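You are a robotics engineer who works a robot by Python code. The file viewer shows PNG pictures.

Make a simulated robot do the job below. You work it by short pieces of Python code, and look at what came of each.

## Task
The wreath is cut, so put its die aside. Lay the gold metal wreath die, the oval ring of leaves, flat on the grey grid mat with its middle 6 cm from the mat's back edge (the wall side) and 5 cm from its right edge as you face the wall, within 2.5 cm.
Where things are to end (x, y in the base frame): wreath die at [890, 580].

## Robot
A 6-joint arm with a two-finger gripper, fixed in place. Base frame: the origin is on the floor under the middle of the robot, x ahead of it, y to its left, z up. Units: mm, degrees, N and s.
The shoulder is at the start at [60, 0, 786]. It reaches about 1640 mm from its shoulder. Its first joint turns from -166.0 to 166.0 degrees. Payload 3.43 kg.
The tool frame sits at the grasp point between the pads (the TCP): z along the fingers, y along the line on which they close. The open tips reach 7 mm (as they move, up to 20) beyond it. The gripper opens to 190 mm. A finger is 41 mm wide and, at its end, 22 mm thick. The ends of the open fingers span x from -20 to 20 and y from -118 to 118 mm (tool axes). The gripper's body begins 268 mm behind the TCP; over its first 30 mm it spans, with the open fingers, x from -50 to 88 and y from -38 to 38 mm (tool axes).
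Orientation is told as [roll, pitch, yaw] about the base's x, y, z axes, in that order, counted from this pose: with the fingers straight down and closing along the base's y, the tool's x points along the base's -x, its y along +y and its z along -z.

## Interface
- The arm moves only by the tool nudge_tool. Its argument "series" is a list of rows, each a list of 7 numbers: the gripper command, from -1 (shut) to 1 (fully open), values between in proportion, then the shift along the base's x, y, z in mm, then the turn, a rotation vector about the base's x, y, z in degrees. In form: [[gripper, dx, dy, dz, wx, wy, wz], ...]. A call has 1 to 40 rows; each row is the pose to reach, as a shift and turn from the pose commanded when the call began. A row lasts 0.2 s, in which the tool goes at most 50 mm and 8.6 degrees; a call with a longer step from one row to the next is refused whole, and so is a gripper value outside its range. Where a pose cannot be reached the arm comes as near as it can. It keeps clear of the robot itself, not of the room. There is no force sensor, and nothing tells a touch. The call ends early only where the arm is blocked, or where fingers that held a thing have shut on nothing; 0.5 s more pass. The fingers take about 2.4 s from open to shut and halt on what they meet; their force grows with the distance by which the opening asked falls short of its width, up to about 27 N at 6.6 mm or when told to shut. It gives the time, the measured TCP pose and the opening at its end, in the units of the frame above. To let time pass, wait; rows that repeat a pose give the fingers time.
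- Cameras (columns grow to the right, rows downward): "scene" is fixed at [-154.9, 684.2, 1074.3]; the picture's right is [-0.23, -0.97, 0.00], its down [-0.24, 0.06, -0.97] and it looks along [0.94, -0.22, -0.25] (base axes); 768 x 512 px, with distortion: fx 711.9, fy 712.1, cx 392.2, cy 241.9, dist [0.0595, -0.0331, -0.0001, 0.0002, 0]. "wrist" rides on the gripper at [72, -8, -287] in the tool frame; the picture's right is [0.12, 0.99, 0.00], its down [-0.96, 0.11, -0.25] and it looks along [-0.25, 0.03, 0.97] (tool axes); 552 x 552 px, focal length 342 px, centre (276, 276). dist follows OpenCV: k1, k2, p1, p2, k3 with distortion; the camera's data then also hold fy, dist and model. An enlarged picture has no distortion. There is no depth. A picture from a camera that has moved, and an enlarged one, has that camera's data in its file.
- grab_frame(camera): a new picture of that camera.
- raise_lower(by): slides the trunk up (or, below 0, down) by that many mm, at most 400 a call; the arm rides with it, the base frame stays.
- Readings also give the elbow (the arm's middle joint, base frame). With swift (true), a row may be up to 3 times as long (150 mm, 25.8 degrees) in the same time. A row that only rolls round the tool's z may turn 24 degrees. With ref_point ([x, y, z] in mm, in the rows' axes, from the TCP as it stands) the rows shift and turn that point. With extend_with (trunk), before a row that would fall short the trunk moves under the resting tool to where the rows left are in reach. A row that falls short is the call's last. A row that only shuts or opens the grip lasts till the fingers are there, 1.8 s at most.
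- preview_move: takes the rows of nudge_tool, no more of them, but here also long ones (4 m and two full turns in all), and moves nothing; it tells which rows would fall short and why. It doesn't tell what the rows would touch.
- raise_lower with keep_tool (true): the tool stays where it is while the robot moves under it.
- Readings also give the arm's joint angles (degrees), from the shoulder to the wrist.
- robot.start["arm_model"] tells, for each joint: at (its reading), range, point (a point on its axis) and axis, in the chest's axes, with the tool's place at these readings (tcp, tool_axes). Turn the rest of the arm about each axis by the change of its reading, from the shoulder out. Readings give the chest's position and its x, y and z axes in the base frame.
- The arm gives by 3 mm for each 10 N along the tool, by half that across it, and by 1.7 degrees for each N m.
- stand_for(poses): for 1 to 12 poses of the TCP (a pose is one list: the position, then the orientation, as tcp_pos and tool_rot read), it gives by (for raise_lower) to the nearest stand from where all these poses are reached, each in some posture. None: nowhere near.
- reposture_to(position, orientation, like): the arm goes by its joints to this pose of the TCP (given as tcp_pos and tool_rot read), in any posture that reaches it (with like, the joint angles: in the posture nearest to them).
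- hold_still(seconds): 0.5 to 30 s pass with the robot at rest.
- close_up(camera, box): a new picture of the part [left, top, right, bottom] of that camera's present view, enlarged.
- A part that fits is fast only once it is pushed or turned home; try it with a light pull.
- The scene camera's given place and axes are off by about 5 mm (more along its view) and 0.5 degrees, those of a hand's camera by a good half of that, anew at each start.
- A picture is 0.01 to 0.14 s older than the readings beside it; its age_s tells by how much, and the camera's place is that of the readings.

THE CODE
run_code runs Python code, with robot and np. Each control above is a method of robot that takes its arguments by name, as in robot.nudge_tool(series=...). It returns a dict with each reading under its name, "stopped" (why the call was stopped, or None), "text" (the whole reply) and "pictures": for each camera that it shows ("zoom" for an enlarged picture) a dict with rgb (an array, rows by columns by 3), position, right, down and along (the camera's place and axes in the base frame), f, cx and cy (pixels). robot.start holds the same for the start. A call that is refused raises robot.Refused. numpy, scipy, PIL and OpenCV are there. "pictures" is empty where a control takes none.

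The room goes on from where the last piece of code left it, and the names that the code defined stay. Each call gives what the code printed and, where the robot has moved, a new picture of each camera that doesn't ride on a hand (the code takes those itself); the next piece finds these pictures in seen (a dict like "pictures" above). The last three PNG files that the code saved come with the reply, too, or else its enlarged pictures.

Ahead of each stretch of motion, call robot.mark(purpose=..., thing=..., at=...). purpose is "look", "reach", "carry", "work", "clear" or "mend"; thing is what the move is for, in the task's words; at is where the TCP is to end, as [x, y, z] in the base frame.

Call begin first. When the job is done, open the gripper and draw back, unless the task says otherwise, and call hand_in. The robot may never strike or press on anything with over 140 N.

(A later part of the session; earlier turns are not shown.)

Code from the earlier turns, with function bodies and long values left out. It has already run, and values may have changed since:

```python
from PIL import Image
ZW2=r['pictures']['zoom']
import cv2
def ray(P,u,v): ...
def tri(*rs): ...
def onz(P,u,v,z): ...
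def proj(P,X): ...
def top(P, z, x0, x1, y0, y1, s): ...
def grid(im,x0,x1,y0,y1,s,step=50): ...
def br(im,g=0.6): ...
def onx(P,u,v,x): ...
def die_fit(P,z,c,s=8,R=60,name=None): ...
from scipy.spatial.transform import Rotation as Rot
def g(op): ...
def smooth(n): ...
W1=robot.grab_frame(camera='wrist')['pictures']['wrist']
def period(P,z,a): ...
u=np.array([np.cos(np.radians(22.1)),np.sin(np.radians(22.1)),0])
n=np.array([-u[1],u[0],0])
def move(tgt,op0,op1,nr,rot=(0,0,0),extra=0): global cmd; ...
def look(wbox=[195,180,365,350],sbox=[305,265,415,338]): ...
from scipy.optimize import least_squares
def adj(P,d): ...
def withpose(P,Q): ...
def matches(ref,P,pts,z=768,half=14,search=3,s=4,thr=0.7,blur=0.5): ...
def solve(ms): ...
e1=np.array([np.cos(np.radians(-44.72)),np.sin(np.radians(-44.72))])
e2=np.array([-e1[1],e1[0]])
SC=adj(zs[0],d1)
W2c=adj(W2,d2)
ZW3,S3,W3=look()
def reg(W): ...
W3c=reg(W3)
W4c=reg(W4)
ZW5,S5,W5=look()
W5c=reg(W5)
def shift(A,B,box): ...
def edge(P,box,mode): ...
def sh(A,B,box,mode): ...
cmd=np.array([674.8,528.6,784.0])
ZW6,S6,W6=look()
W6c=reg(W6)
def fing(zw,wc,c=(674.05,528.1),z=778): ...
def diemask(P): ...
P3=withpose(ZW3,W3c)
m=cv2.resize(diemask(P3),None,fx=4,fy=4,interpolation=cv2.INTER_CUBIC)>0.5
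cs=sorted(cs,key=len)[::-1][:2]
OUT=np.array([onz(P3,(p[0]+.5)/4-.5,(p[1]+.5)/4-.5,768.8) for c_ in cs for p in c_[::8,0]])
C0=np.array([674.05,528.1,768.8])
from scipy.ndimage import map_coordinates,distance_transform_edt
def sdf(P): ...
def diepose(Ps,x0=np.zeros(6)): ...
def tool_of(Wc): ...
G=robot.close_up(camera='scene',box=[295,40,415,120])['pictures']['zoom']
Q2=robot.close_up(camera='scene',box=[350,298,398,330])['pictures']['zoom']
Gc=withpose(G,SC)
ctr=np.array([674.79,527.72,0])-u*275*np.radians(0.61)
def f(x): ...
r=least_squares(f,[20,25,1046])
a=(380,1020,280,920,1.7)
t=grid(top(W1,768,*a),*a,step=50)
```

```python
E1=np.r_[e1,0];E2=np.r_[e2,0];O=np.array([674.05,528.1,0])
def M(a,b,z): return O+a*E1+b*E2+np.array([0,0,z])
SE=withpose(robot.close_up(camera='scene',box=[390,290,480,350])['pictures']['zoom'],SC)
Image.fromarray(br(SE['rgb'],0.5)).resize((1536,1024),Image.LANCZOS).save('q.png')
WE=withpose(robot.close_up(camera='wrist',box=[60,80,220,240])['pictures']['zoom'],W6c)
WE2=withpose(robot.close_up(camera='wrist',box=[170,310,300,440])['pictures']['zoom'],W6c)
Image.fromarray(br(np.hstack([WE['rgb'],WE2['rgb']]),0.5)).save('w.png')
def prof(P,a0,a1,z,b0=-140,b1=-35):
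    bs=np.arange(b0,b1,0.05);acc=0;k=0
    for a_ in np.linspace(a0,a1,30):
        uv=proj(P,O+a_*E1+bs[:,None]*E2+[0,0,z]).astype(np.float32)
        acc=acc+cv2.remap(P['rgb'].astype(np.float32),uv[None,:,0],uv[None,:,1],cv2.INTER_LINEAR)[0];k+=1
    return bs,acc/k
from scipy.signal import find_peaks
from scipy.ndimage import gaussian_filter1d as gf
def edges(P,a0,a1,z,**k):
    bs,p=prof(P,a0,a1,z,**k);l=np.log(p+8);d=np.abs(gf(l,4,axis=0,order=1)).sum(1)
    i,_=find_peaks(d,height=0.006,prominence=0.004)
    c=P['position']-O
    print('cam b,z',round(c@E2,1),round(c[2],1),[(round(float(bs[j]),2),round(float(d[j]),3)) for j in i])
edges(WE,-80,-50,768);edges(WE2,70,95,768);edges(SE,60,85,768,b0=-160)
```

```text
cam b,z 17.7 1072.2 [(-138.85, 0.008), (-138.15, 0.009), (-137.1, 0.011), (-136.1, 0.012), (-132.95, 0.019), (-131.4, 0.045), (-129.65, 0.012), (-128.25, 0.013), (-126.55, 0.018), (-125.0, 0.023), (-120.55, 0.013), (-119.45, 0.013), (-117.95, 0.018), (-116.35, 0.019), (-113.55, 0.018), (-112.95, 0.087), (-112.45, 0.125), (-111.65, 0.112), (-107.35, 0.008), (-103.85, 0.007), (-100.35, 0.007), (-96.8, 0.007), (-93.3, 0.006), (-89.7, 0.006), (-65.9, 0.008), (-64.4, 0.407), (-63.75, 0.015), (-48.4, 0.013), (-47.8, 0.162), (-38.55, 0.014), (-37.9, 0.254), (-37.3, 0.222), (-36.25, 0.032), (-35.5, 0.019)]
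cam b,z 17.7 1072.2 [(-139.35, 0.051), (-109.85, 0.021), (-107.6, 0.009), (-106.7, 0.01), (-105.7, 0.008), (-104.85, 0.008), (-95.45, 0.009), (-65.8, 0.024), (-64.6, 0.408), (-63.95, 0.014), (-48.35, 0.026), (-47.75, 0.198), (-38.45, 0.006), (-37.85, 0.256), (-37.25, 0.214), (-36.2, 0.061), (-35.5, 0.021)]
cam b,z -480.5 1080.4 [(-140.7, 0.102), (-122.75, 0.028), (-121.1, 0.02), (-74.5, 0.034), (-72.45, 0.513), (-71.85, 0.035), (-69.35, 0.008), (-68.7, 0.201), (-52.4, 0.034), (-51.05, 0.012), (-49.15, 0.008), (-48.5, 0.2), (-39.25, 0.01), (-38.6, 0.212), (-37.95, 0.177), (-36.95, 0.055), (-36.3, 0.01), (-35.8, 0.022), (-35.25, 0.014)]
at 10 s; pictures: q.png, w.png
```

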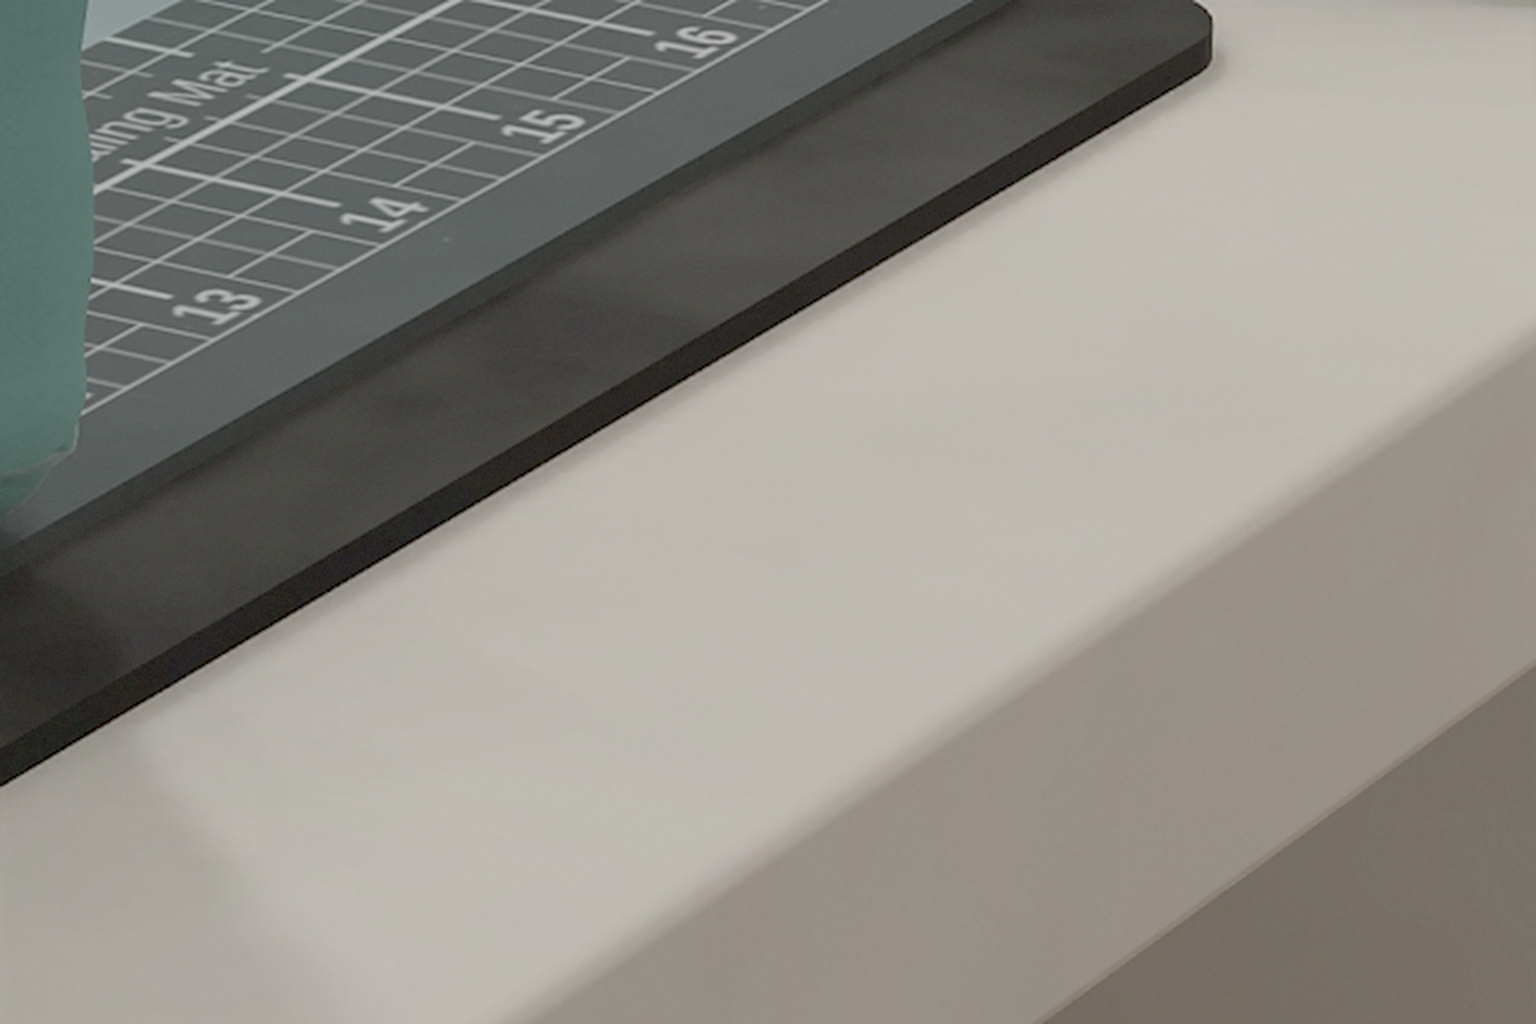

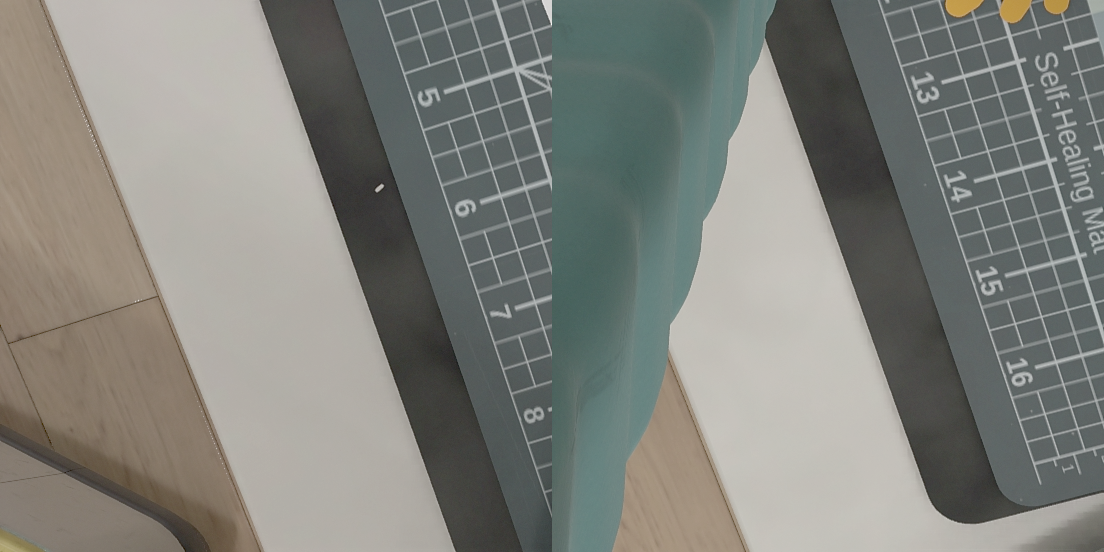

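```python
P6=withpose(ZW6,W6c)
pc=np.array([onz(P6,x/2-.25,y/2-.25,812) for x,y in[(318,483),(291,778),(779,538),(738,830)]])
print([( round((p-C0)@u,1),round((p-C0)@n,1)) for p in pc])
for x,y in[(670-552,354),(745-552,545)]:
    p=onz(WE2,x,y,761.5)-O;print('table edge',round(p@E1,1),round(p@E2,1))
for x,y in[(45,3),(261,548)]:
    p=onz(WE,x,y,761.5)-O;print('table edge',round(p@E1,1),round(p@E2,1))
kc,_,KX,_,_=die_fit(ZW2,768.5,(760,497),R=26)
KA=np.c_[(KX-O[:2])@e1,(KX-O[:2])@e2];print('key die a',KA[:,0].min(),KA[:,0].max(),'b',KA[:,1].min(),KA[KA[:,1].argmin()])
dc=C0+2.15*u-0.3*n; a0,b0=(dc-O)@E1,(dc-O)@E2;print(dc,a0,b0)
from scipy.spatial import cKDTree
T=cKDTree(KX)
for s in np.linspace(0,1,6):
    c=M(a0+(65-a0)*s,b0+(-41-b0)*s,768.8)
    X=Rot.from_rotvec([0,0,np.radians(-68.7*s)]).apply(OUT-C0)+c
    print(round(s,1),T.query(X[:,:2])[0].min().round(1))
# leaf tips in the final attitude
X=Rot.from_rotvec([0,0,np.radians(-68.7)]).apply(OUT-C0);A_=X@E1;B_=X@E2
for bb in range(-24,5,2):
    k=abs(B_-bb)<1;print(bb,A_[k].min().round(1),A_[k].max().round(1))
print(B_.min(),B_.max())
print(robot.preview_move(series=[[0,*(M(65,-41,783)-cmd),0,0,-66.8],[0,*(M(65,-140,765)-cmd),0,0,-66.8],[0,*(np.array([895,581,800])-cmd),0,0,0]])['text'])
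```

```text
[(np.float64(-28.0), np.float64(19.7)), (np.float64(-27.8), np.float64(-17.4)), (np.float64(27.5), np.float64(19.5)), (np.float64(27.9), np.float64(-17.8))]
table edge 103.8 -114.4
table edge 160.5 -114.7
table edge -197.1 -114.6
table edge -62.5 -114.9
key die a 66.84315557421996 95.6131929386845 b 14.242796462403074 [84.34006091 14.24279646]
[676.15490384 528.63092358 768.8       ] 1.1220670891793847 1.8583501950334695
0.0 36.7
0.2 29.7
0.4 24.3
0.6 18.9
0.8 14.6
1.0 14.1
-24 -27.3 30.2
-22 -22.6 30.1
-20 -31.7 29.4
-18 -33.1 32.2
-16 -33.0 33.5
-14 -32.0 33.8
-12 -31.5 33.2
-10 -34.3 31.9
-8 -34.8 35.3
-6 -34.6 35.6
-4 -33.0 35.5
-2 -33.2 34.0
0 -35.0 31.9
2 -35.3 35.2
4 -34.8 35.7
-43.08587029981013 44.13869417498853
every row is in reach
at 10 s; pictures: scene
```

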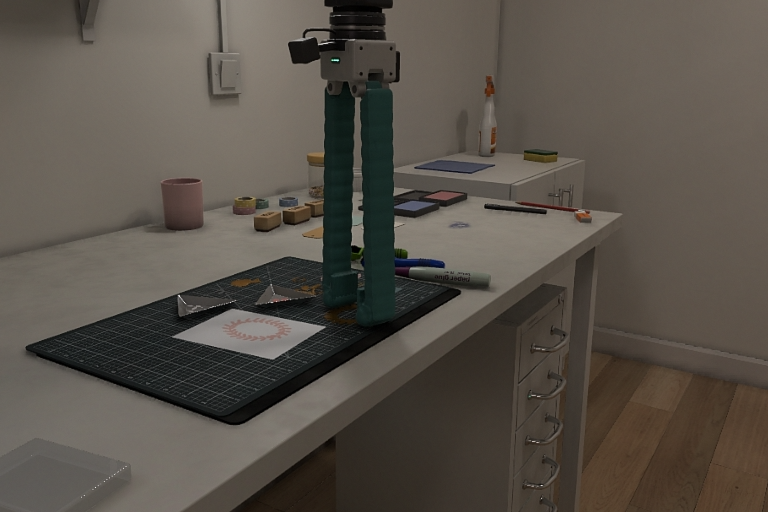

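```python
def run(rows,tgt=None):
    global cmd
    r=robot.nudge_tool(series=[[float(x) for x in q] for q in rows]); cmd=cmd+np.array(rows[-1][1:4],float)
    print('cmd',cmd.round(1),'tcp',r['tcp_pos'],r['tool_rot'],'op',r['opening'],'stopped',r['stopped'],'t',r['time'],r['joint angles'])
    return r
FC6=pc.mean(0)+np.array([0,0,-43.5])+0.45*u   # centre between the tips' lowest lines
def tipc(Wc):
    A=np.array([Wc[k] for k in('right','down','along')]).T
    A6=np.array([W6c[k] for k in('right','down','along')]).T;A0=np.array([W2c[k] for k in('right','down','along')]).T
    p=Wc['position']+A@np.linalg.inv(A6)@(FC6-W6c['position'])
    Rm=A@np.linalg.inv(A0);zz=Rm@[0,0,1];yy=Rm@u
    print('tips centre',p.round(1),'a,b',round((p-O)@E1,1),round((p-O)@E2,1),'lean a,b',np.degrees([zz@E1,zz@E2]).round(2),'closing dir',round(np.degrees(np.arctan2(yy[1],yy[0])),1));return p
d=2.6*u+1.5*n
robot.mark(purpose='reach',thing='wreath die',at=[float(x) for x in (cmd+d+[0,0,2.3]).round(1)])
rows=[[g(54),*(d*.5+[0,0,3.5]),0,0,1],[g(41),*(d+[0,0,4.3]),0,0,2.5],[g(41),*(d+[0,0,4.3]),0,0,3],[g(41),*(d+[0,0,3.5]),0,0,3],[g(41),*(d+[0,0,1.8]),0,0,3],[g(41),*(d+[0,0,0.2]),0,0,3]]
R7=run(rows)
ZW7,S7,W7=look()
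W7c=reg(W7);tipc(W7c)
x7=diepose([withpose(ZW7,W7c),withpose(S7,SC)],[2.1,-.4,0,0,0,0])
```

```text
cmd [676.4 530.9 782.9] tcp [676.0, 529.4, 785.9] [0.0, 0.0, -64.8] op 41.1 stopped None t 11.6 [-40.7, 24.9, 0.0, 94.2, 0.1, 60.8, 105.4]
cam [ 637.4  591.9 1073.8]
reg 140 [-1.11 -0.83 -0.64  0.09 -0.09 -0.02] 0.073 cam [ 636.29  591.07 1073.16]
tips centre [675.5 532.3 769.1] a,b -1.9 4.0 lean a,b [-0.02 -0.35] closing dir 25.3
die du dn dz, rot u n z [ 2.18 -0.03 -0.31 -0.02  0.1   0.2 ] 1.04
at 12 s; pictures: scene, w.png, s.png
```

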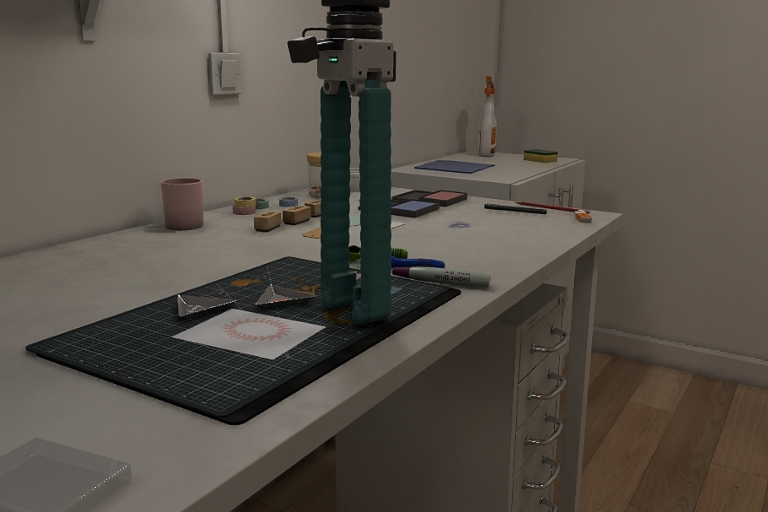

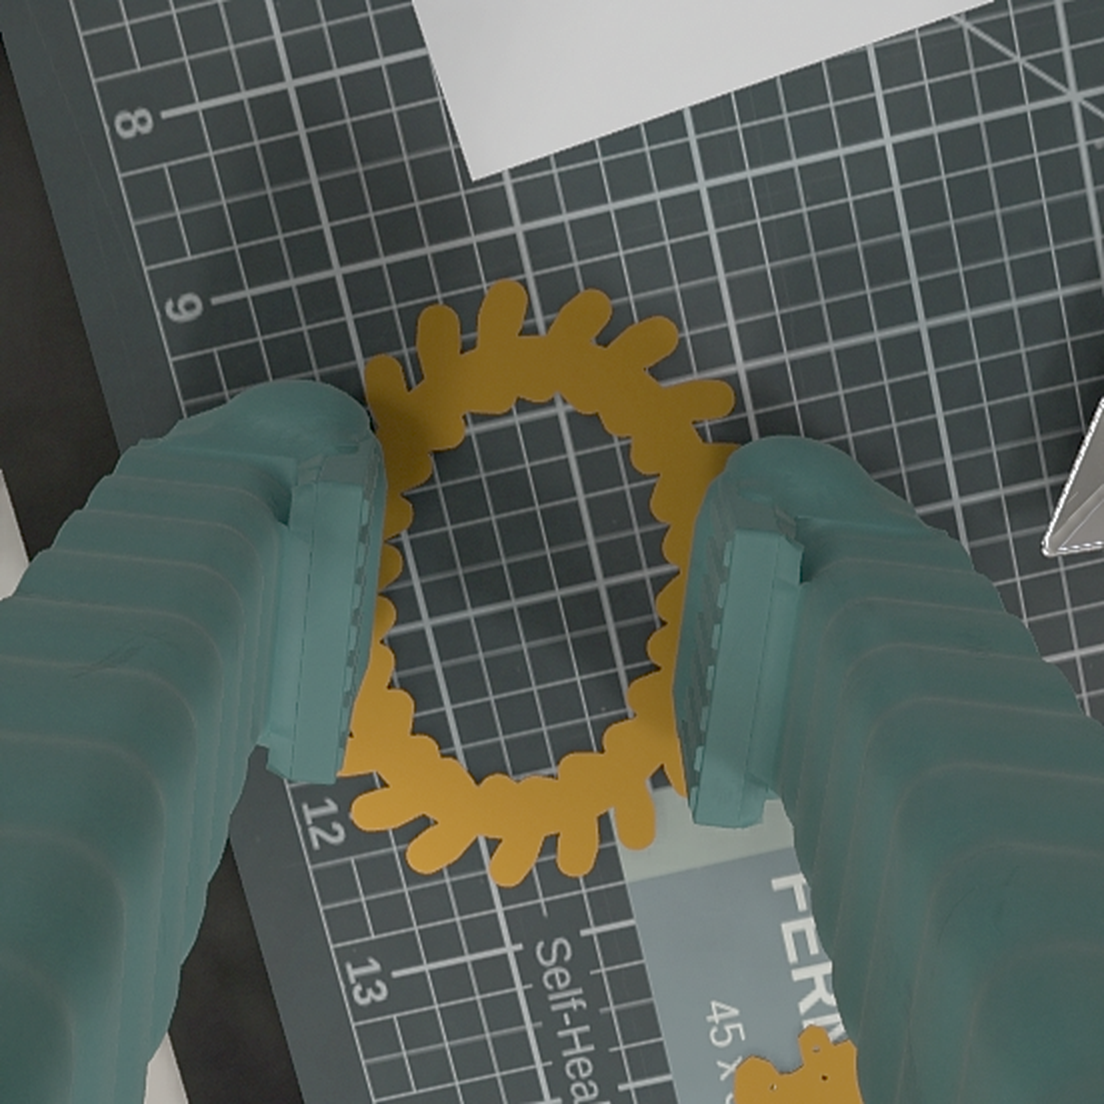

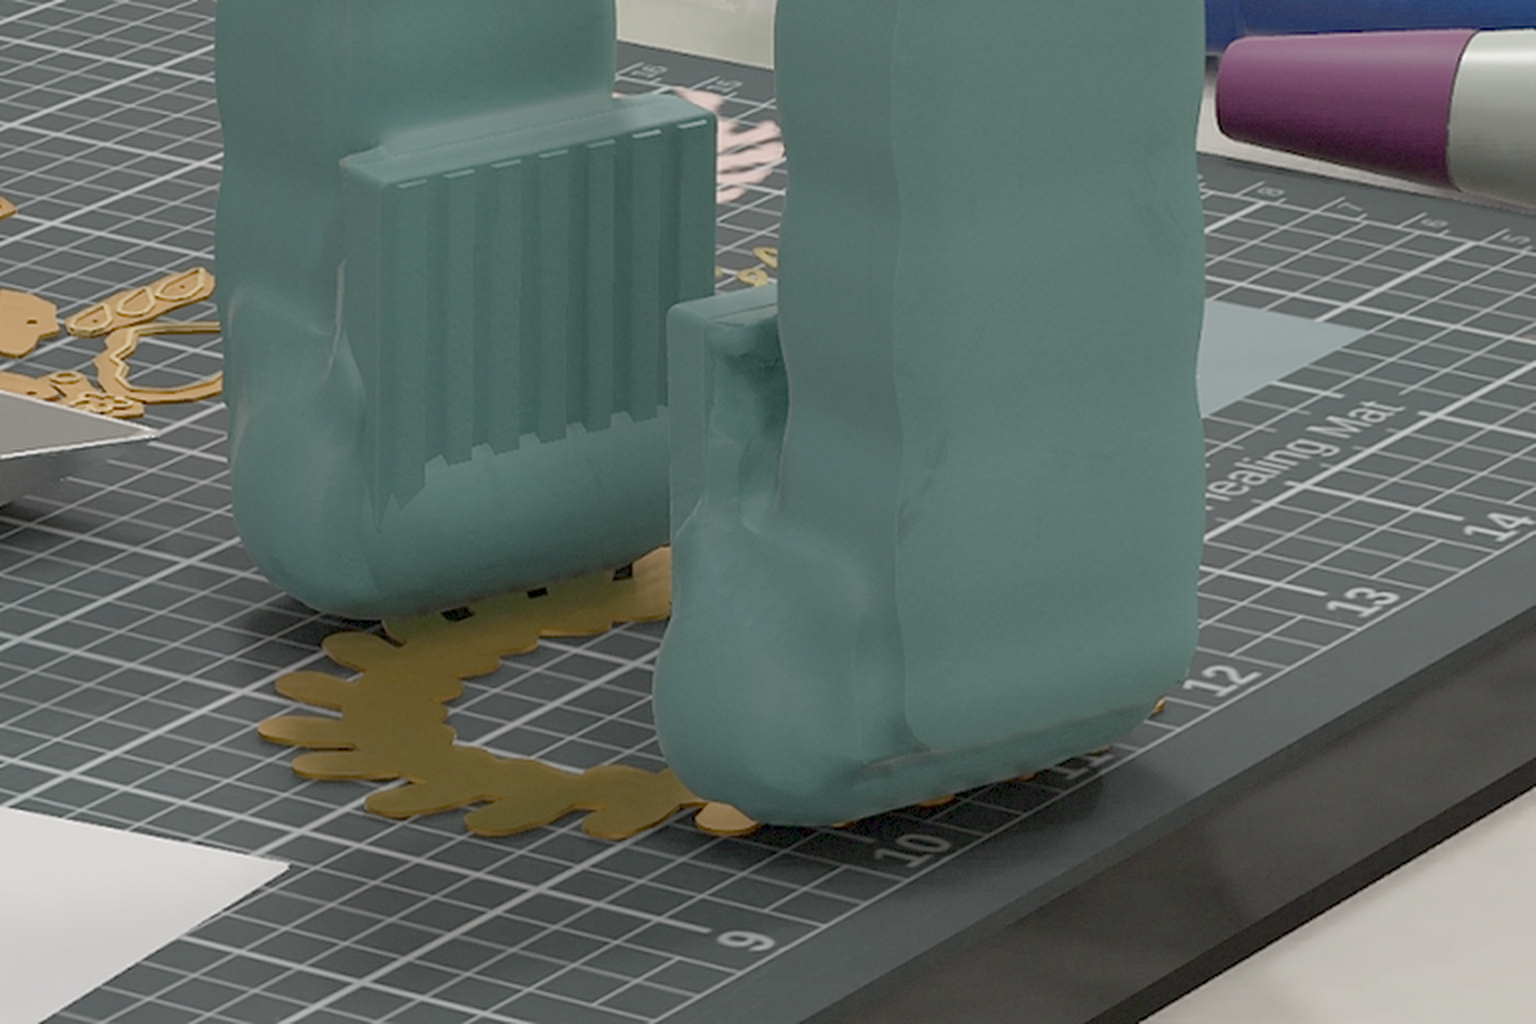

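```python
d=66.9*E1-41*E2
robot.mark(purpose='work',thing='wreath die',at=[float(x) for x in M(65,-104,782).round(1)])
rows=[[g(41),*(d*s),0,0,-70*s] for s in smooth(14)]
R8=run(rows)
ZW8,S8,W8=look(sbox=[355,255,485,342])
W8c=reg(W8);tipc(W8c)
def showtop(P,z=768,a=(560,780,330,550,5),name='t.png'):
    t=grid(br(top(P,z,*a),0.6),*a,step=20);Image.fromarray(t).save(name)
def diepose2(Ps,x0):
    # a,b,z, tilt about a, about b, turn
    D=[sdf(P) for P in Ps]
    def f(d):
        Rm=Rot.from_rotvec(np.radians(d[3]*E1+d[4]*E2))*Rot.from_rotvec([0,0,np.radians(d[5])])
        o=[]
        for P,Dm in zip(Ps,D):
            vs=[]
            for dz in(0,-0.75):
                X=Rm.apply(OUT-C0+[0,0,dz])+M(*d[:3])
                uv=(proj(P,X)+.5)*3-.5;vs.append(map_coordinates(Dm,[uv[:,1],uv[:,0]],order=1,mode='nearest',output=float))
            o.append(np.maximum(*vs))
        return np.concatenate(o)
    best=None
    for da,db,dt in[(0,0,0),(3,0,0),(-3,0,0),(0,3,0),(0,-3,0),(0,0,5),(0,0,-5),(0,0,10)]:
        x=np.array(x0,float)+[da,db,0,0,0,dt]
        for fs in(2,0.7,0.4):
            xb=x.copy();r=least_squares(lambda y:f(y-10+xb),np.full(6,10.),loss='cauchy',f_scale=fs,diff_step=2e-3);x=r.x-10+xb
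        sc=(abs(r.fun)<0.7).mean()
        if best is None or sc>best[0]:best=(sc,x)
    print('die a b z, tilt a b, turn',best[1].round(2),'fit',round(best[0],2));return best[1]
x8=diepose2([withpose(ZW8,W8c),withpose(S8,SC)],[65,-40,768.5,0,0,-69])
```

```text
cmd [695.1 454.7 782.9] tcp [694.6, 452.8, 785.2] [-0.5, 0.4, -135.2] op 42.1 stopped None t 14.8 [-35.3, 22.4, 0.0, 98.4, 0.6, 58.9, 170.2]
cam [ 739.   507.9 1073.3]
reg 62 [-2.15  0.51 -0.37 -0.12  0.01  0.05] 0.142 cam [ 736.85  508.41 1072.93]
tips centre [692.8 454.8 768.6] a,b 64.9 -38.9 lean a,b [ 0.3  -0.27] closing dir -45.2
die a b z, tilt a b, turn [ 58.41 -31.45 759.68 -13.56  15.2  -78.24] fit 0.15
at 15 s; pictures: scene, w.png, s.png
```

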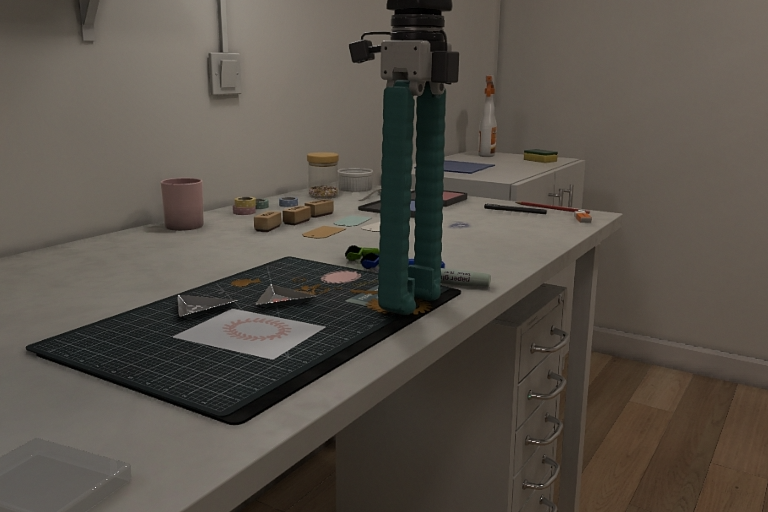

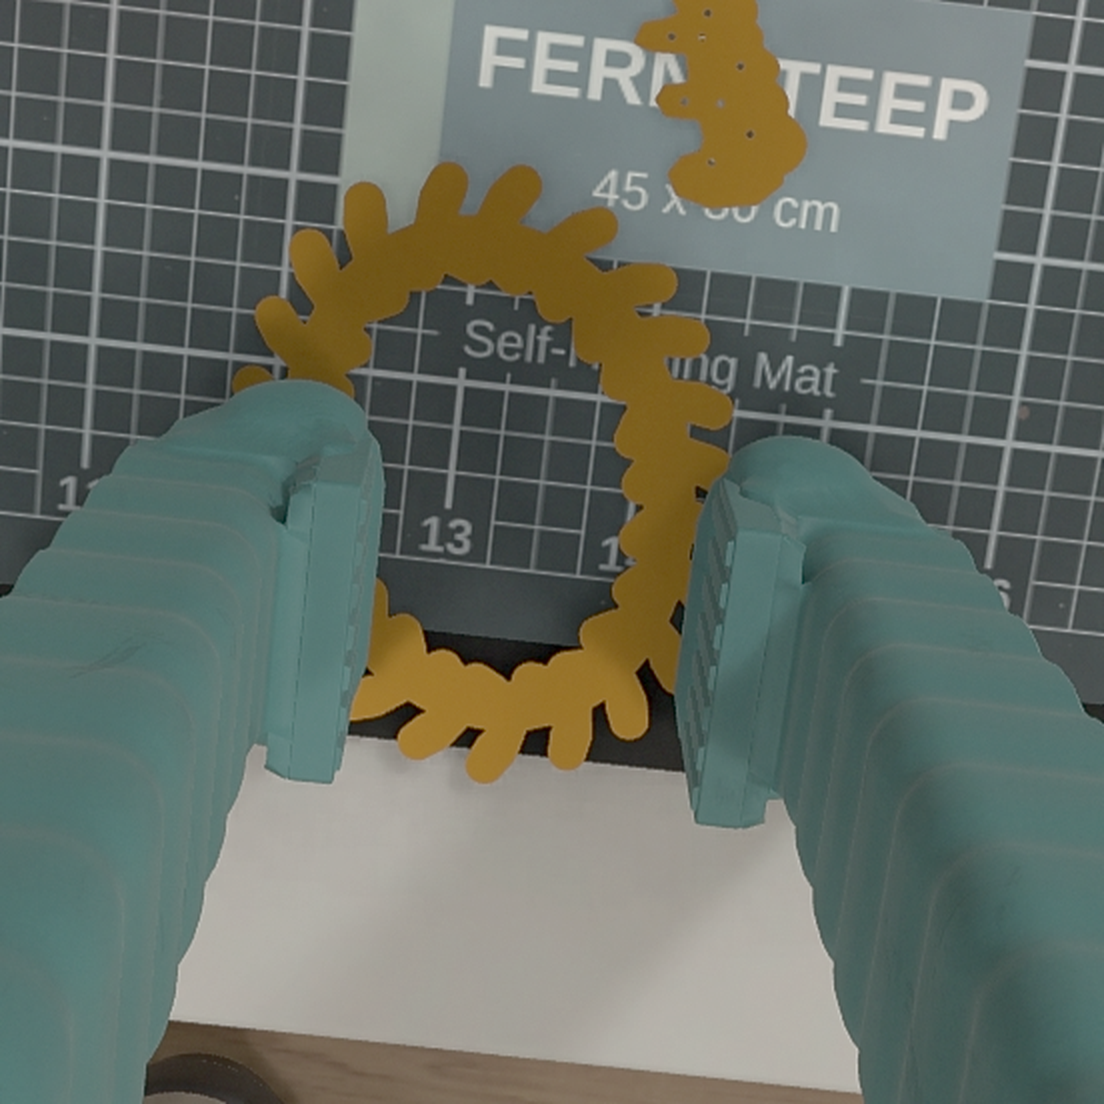

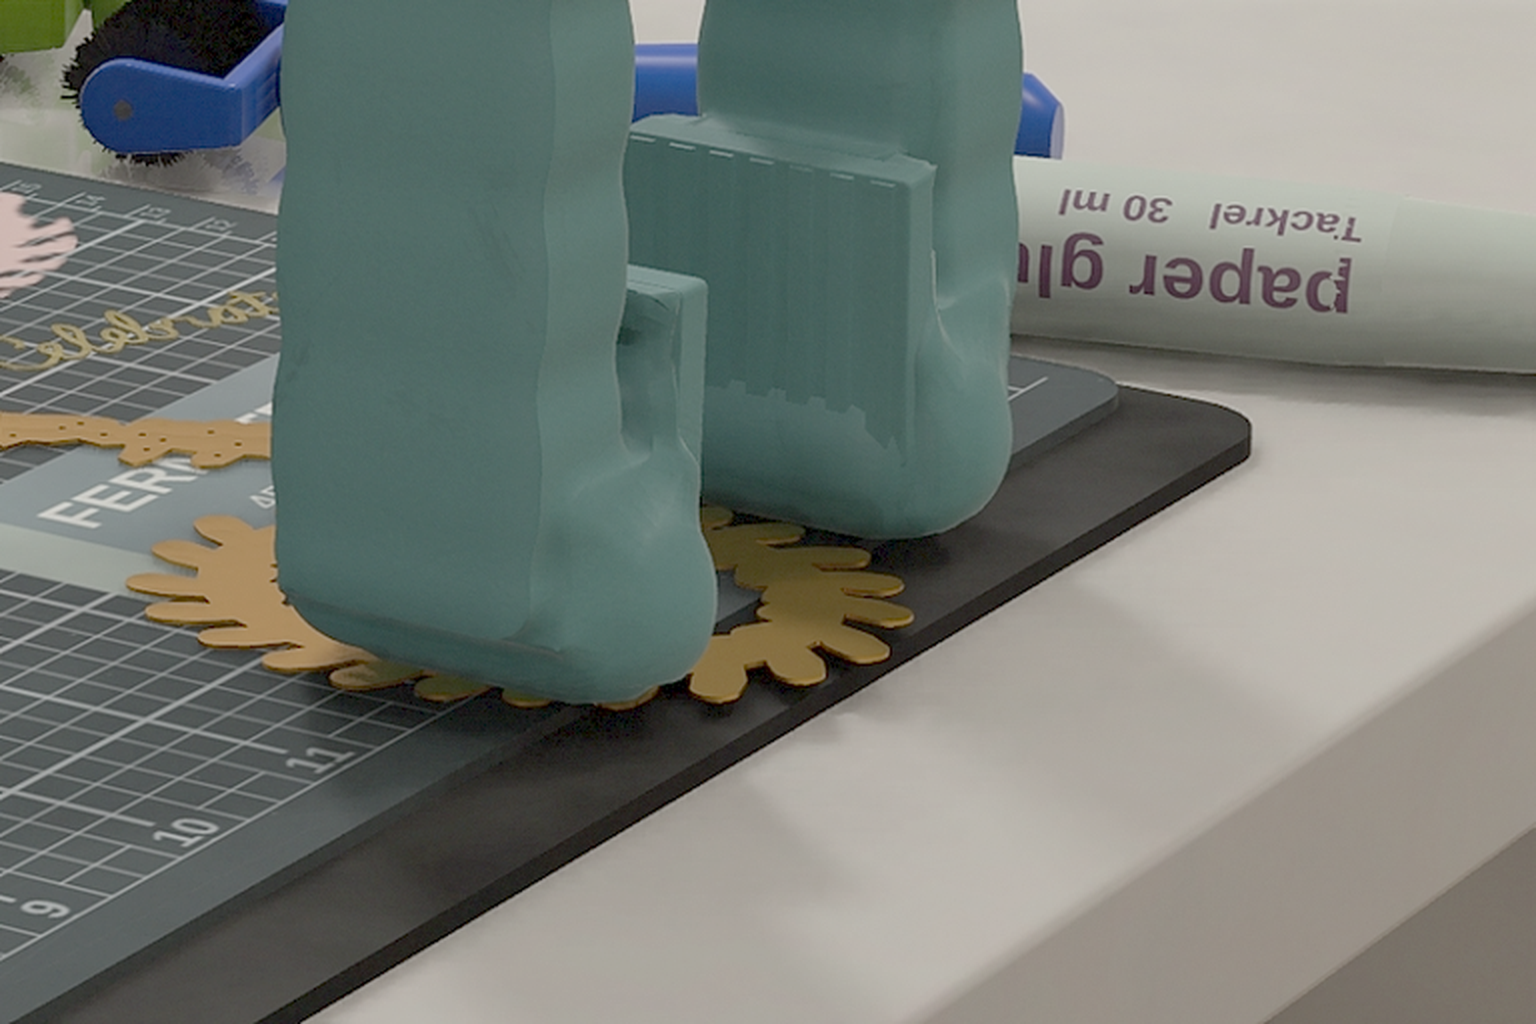

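```python
def coarse(P,z,a,b,t,ra=14,rt=20):
    Dm=sdf(P);best=[]
    for tt in np.arange(t-rt,t+rt+1,1.5):
        X=Rot.from_rotvec([0,0,np.radians(tt)]).apply(OUT[::3]-C0)
        for aa in np.arange(a-ra,a+ra+.1,1):
            for bb in np.arange(b-ra,b+ra+.1,1):
                uv=np.clip(((proj(P,X+M(aa,bb,z))+.5)*3).astype(int),0,Dm.shape[0]-1)
                best.append((np.minimum(abs(Dm[uv[:,1],uv[:,0]]),4).mean(),aa,bb,tt))
    return min(best)
P8=withpose(ZW8,W8c)
c=coarse(P8,768.7,57,-24,-56,8,14);print(c)
x8=diepose2([P8,withpose(S8,SC)],[c[1],c[2],768.5,0,0,c[3]])
def topab(P,z,a0,a1,b0,b1,s,name='t.png',x=None):
    A_,B_=np.meshgrid(np.arange(a0,a1,1/s),np.arange(b1,b0,-1/s))
    uv=proj(P,O+A_.reshape(-1,1)*E1+B_.reshape(-1,1)*E2+[0,0,z]).astype(np.float32)
    t=br(cv2.remap(P['rgb'],uv[:,0].reshape(A_.shape),uv[:,1].reshape(A_.shape),cv2.INTER_CUBIC))
    if x is not None:
        X=Rot.from_rotvec([0,0,np.radians(x[5])]).apply(OUT-C0)
        for p in X: cv2.circle(t,(int((p@E1+x[0]-a0)*s),int((b1-p@E2-x[1])*s)),0,(255,0,0),1)
    Image.fromarray(grid(t,a0,a1,b0,b1,s,10)).save(name)
topab(P8,768.7,0,130,-125,30,6,x=x8)
```

```text
(np.float32(1.8368872), np.float64(57.0), np.float64(-26.0), np.float64(-50.5))
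die a b z, tilt a b, turn [ 5.7030e+01 -2.6440e+01  7.6871e+02 -5.0000e-02  1.8000e-01 -5.0580e+01] fit 0.5
at 15 s; pictures: t.png
```

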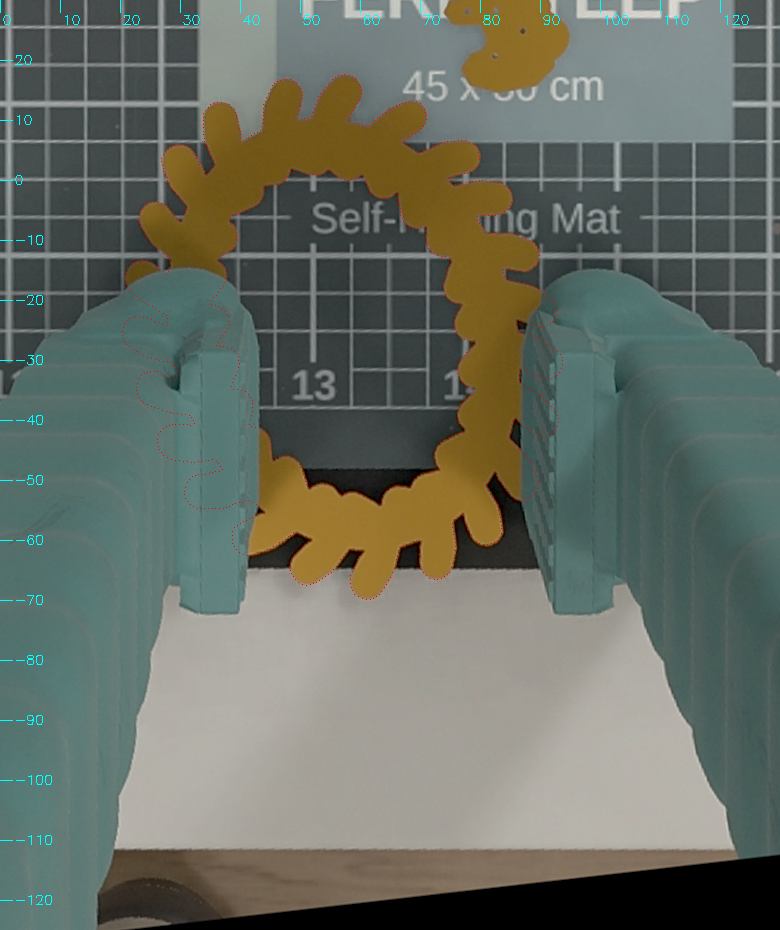

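```python
np.set_printoptions(suppress=True)
# tips now at a,b = 64.9,-38.9 ; seat them 4 mm inside the die's centre along its long axis
ta,tb=57.0-4*np.sin(np.radians(19)),-26.4+4*np.cos(np.radians(19))
d=(ta-65.2)*E1+(tb+38.9)*E2
robot.mark(purpose='mend',thing='wreath die',at=[float(x) for x in (cmd+d+[0,0,2.3]).round(1)])
rows=[[g(41),*(d*.02+[0,0,4.5]),0,0,0.4],[g(36),*(d*.35+[0,0,6]),0,0,6.5],[g(36),*(d*.75+[0,0,6]),0,0,14],[g(36),*(d+[0,0,4.8]),0,0,19.4],[g(36),*(d+[0,0,2.4]),0,0,19.4],[g(36),*(d+[0,0,0]),0,0,19.4]]
R9=run(rows)
ZW9,S9,W9=look(sbox=[355,255,485,342])
W9c=reg(W9);p9=tipc(W9c)
x9=diepose2([withpose(ZW9,W9c),withpose(S9,SC)],x8)
```

```text
cmd [699.8 472.9 782.9] tcp [699.1, 473.2, 784.9] [0.1, 0.2, -115.3] op 35.0 stopped None t 16.3 [-36.4, 23.5, 0.0, 96.5, 0.0, 59.8, 151.8]
cam [ 720.8  541.6 1073.9]
reg 80 [-1.35 -1.39 -0.71  0.    0.08 -0.01] 0.127 cam [ 719.45  540.21 1073.19]
tips centre [698.1 473.2 769.1] a,b 55.7 -22.1 lean a,b [-0.09 -0.17] closing dir -25.3
die a b z, tilt a b, turn [ 57.4  -26.21 768.63  -0.04   0.07 -50.52] fit 0.42
at 16 s; pictures: scene, w.png, s.png
```

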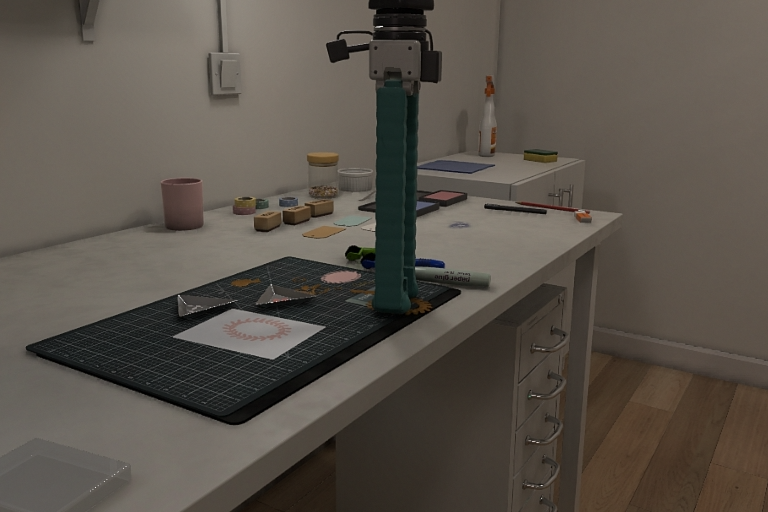

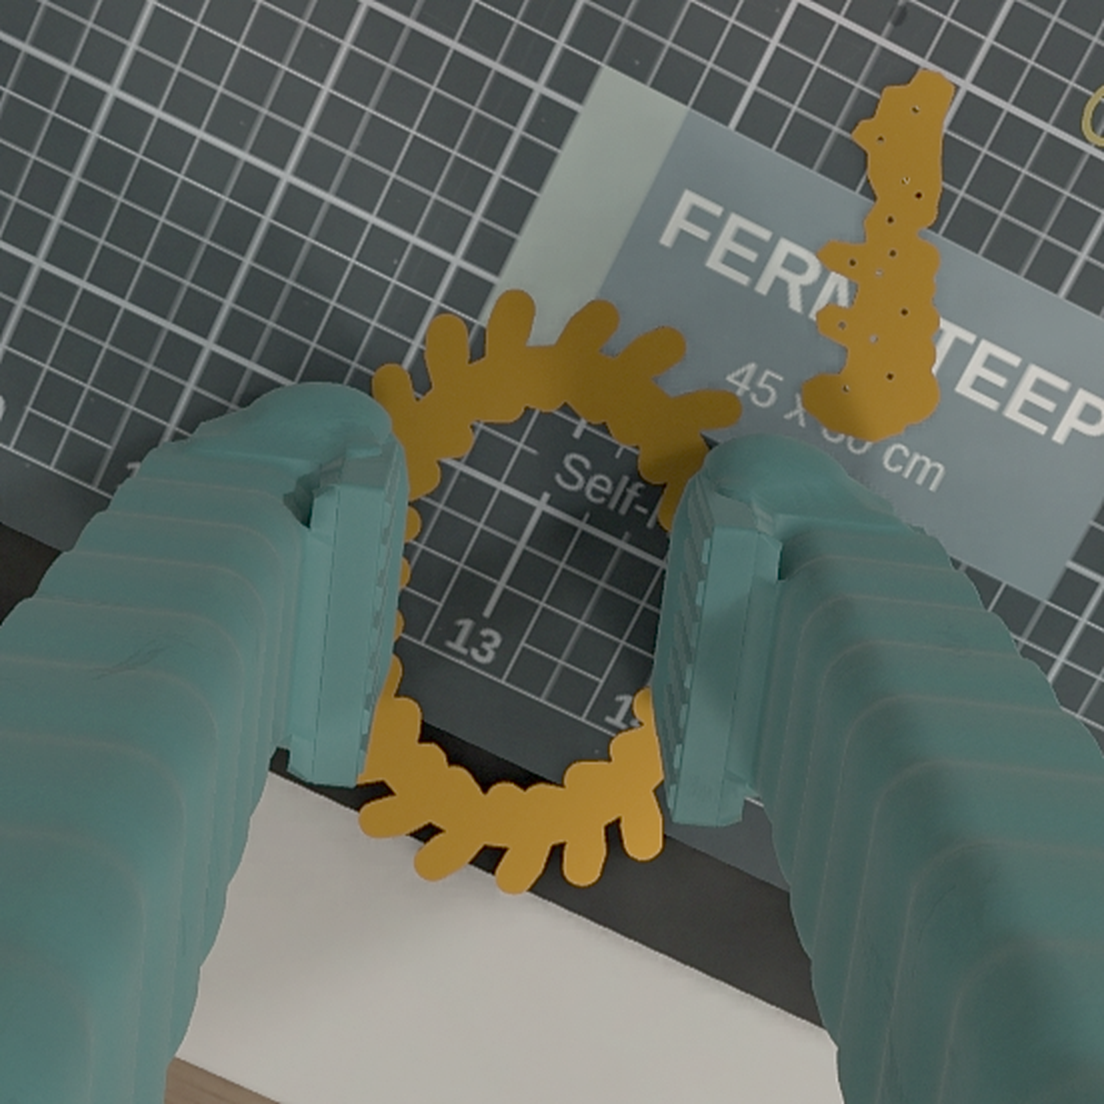

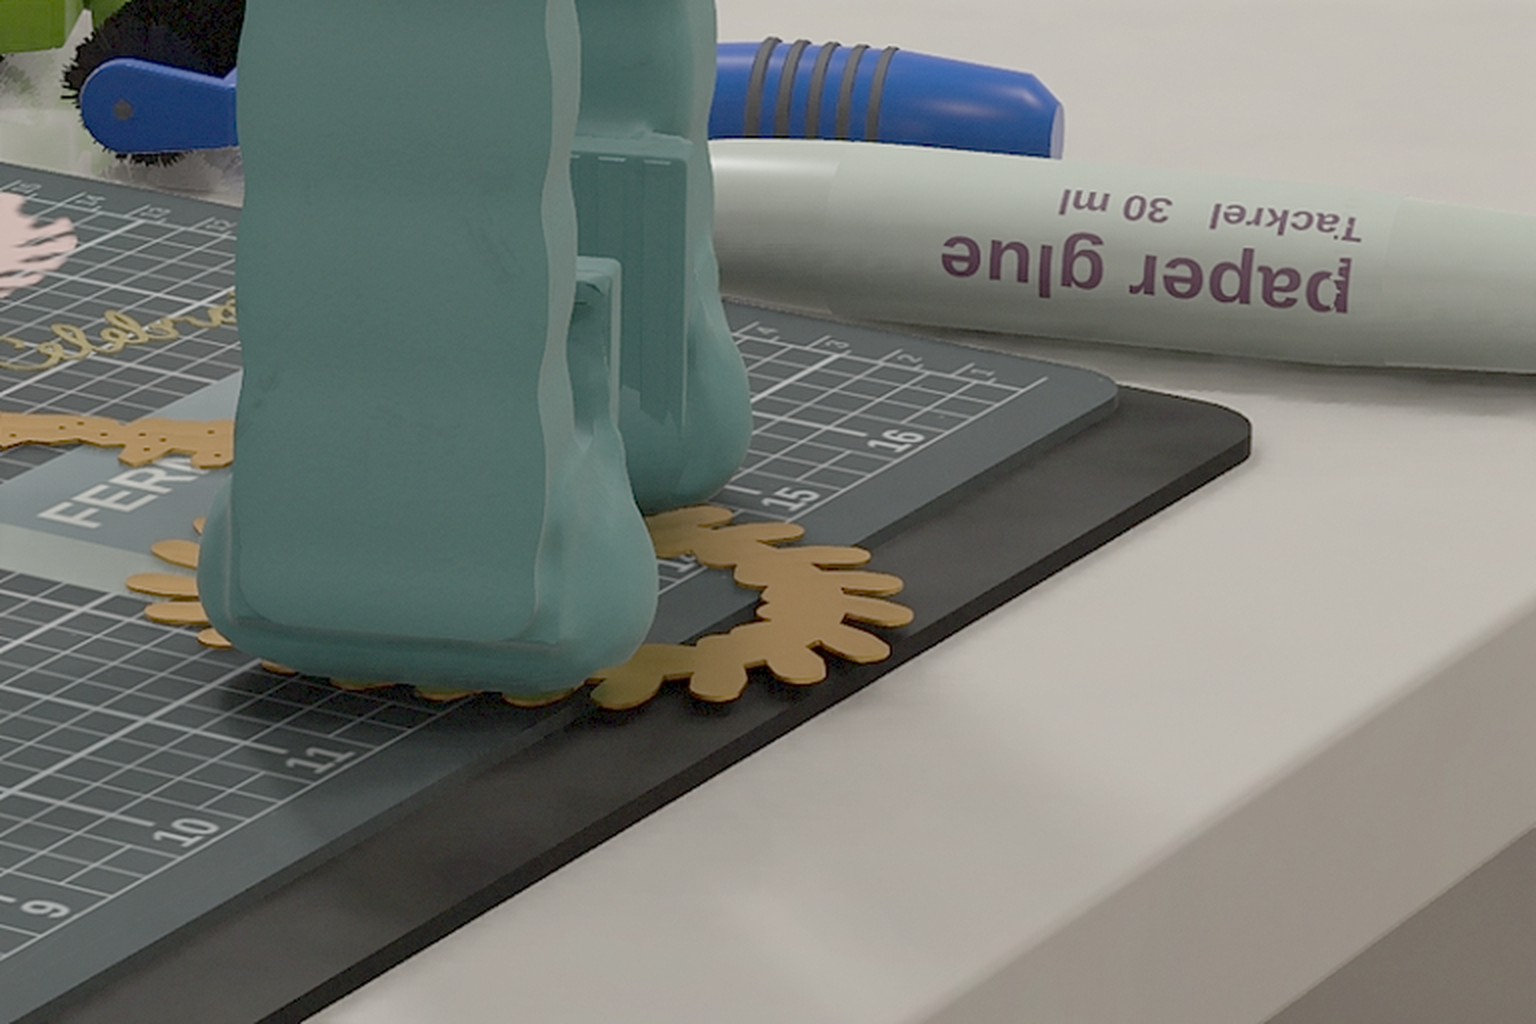

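```python
d=1.7*E1-81*E2
robot.mark(purpose='work',thing='wreath die',at=[float(x) for x in (cmd+d+[0,0,-1]).round(1)])
rows=[]
for s in smooth(14):
    so=-47.8-(-26.2-81*s)
    dz=np.interp(so,[0,10,20,30,42,48,60],[0,-0.1,-0.8,-1.4,-2.1,-2.9,-3.3])
    rows.append([g(36),*(d*s+[0,0,dz]),0,0,-19.4*s])
R10=run(rows)
ZW10,S10,W10=look(sbox=[400,265,530,352])
W10c=reg(W10);p10=tipc(W10c)
P10=withpose(ZW10,W10c)
topab(P10,764.5,0,130,-170,-30,6)
```

```text
cmd [644.  414.2 779.6] tcp [645.4, 414.5, 782.3] [0.0, 0.6, -134.8] op 35.6 stopped None t 19.4 [-35.3, 17.8, 0.0, 106.3, 0.2, 55.3, 170.0]
cam [ 687.6  469.5 1070.9]
reg 49 [-0.85  2.3  -0.57 -0.33  0.31  0.02] 0.14 cam [ 686.75  471.8  1070.33]
tips centre [644.  416.2 766.2] a,b 57.4 -100.6 lean a,b [-0.05 -0.17] closing dir -44.8
at 19 s; pictures: scene, w.png, s.png, t.png
```

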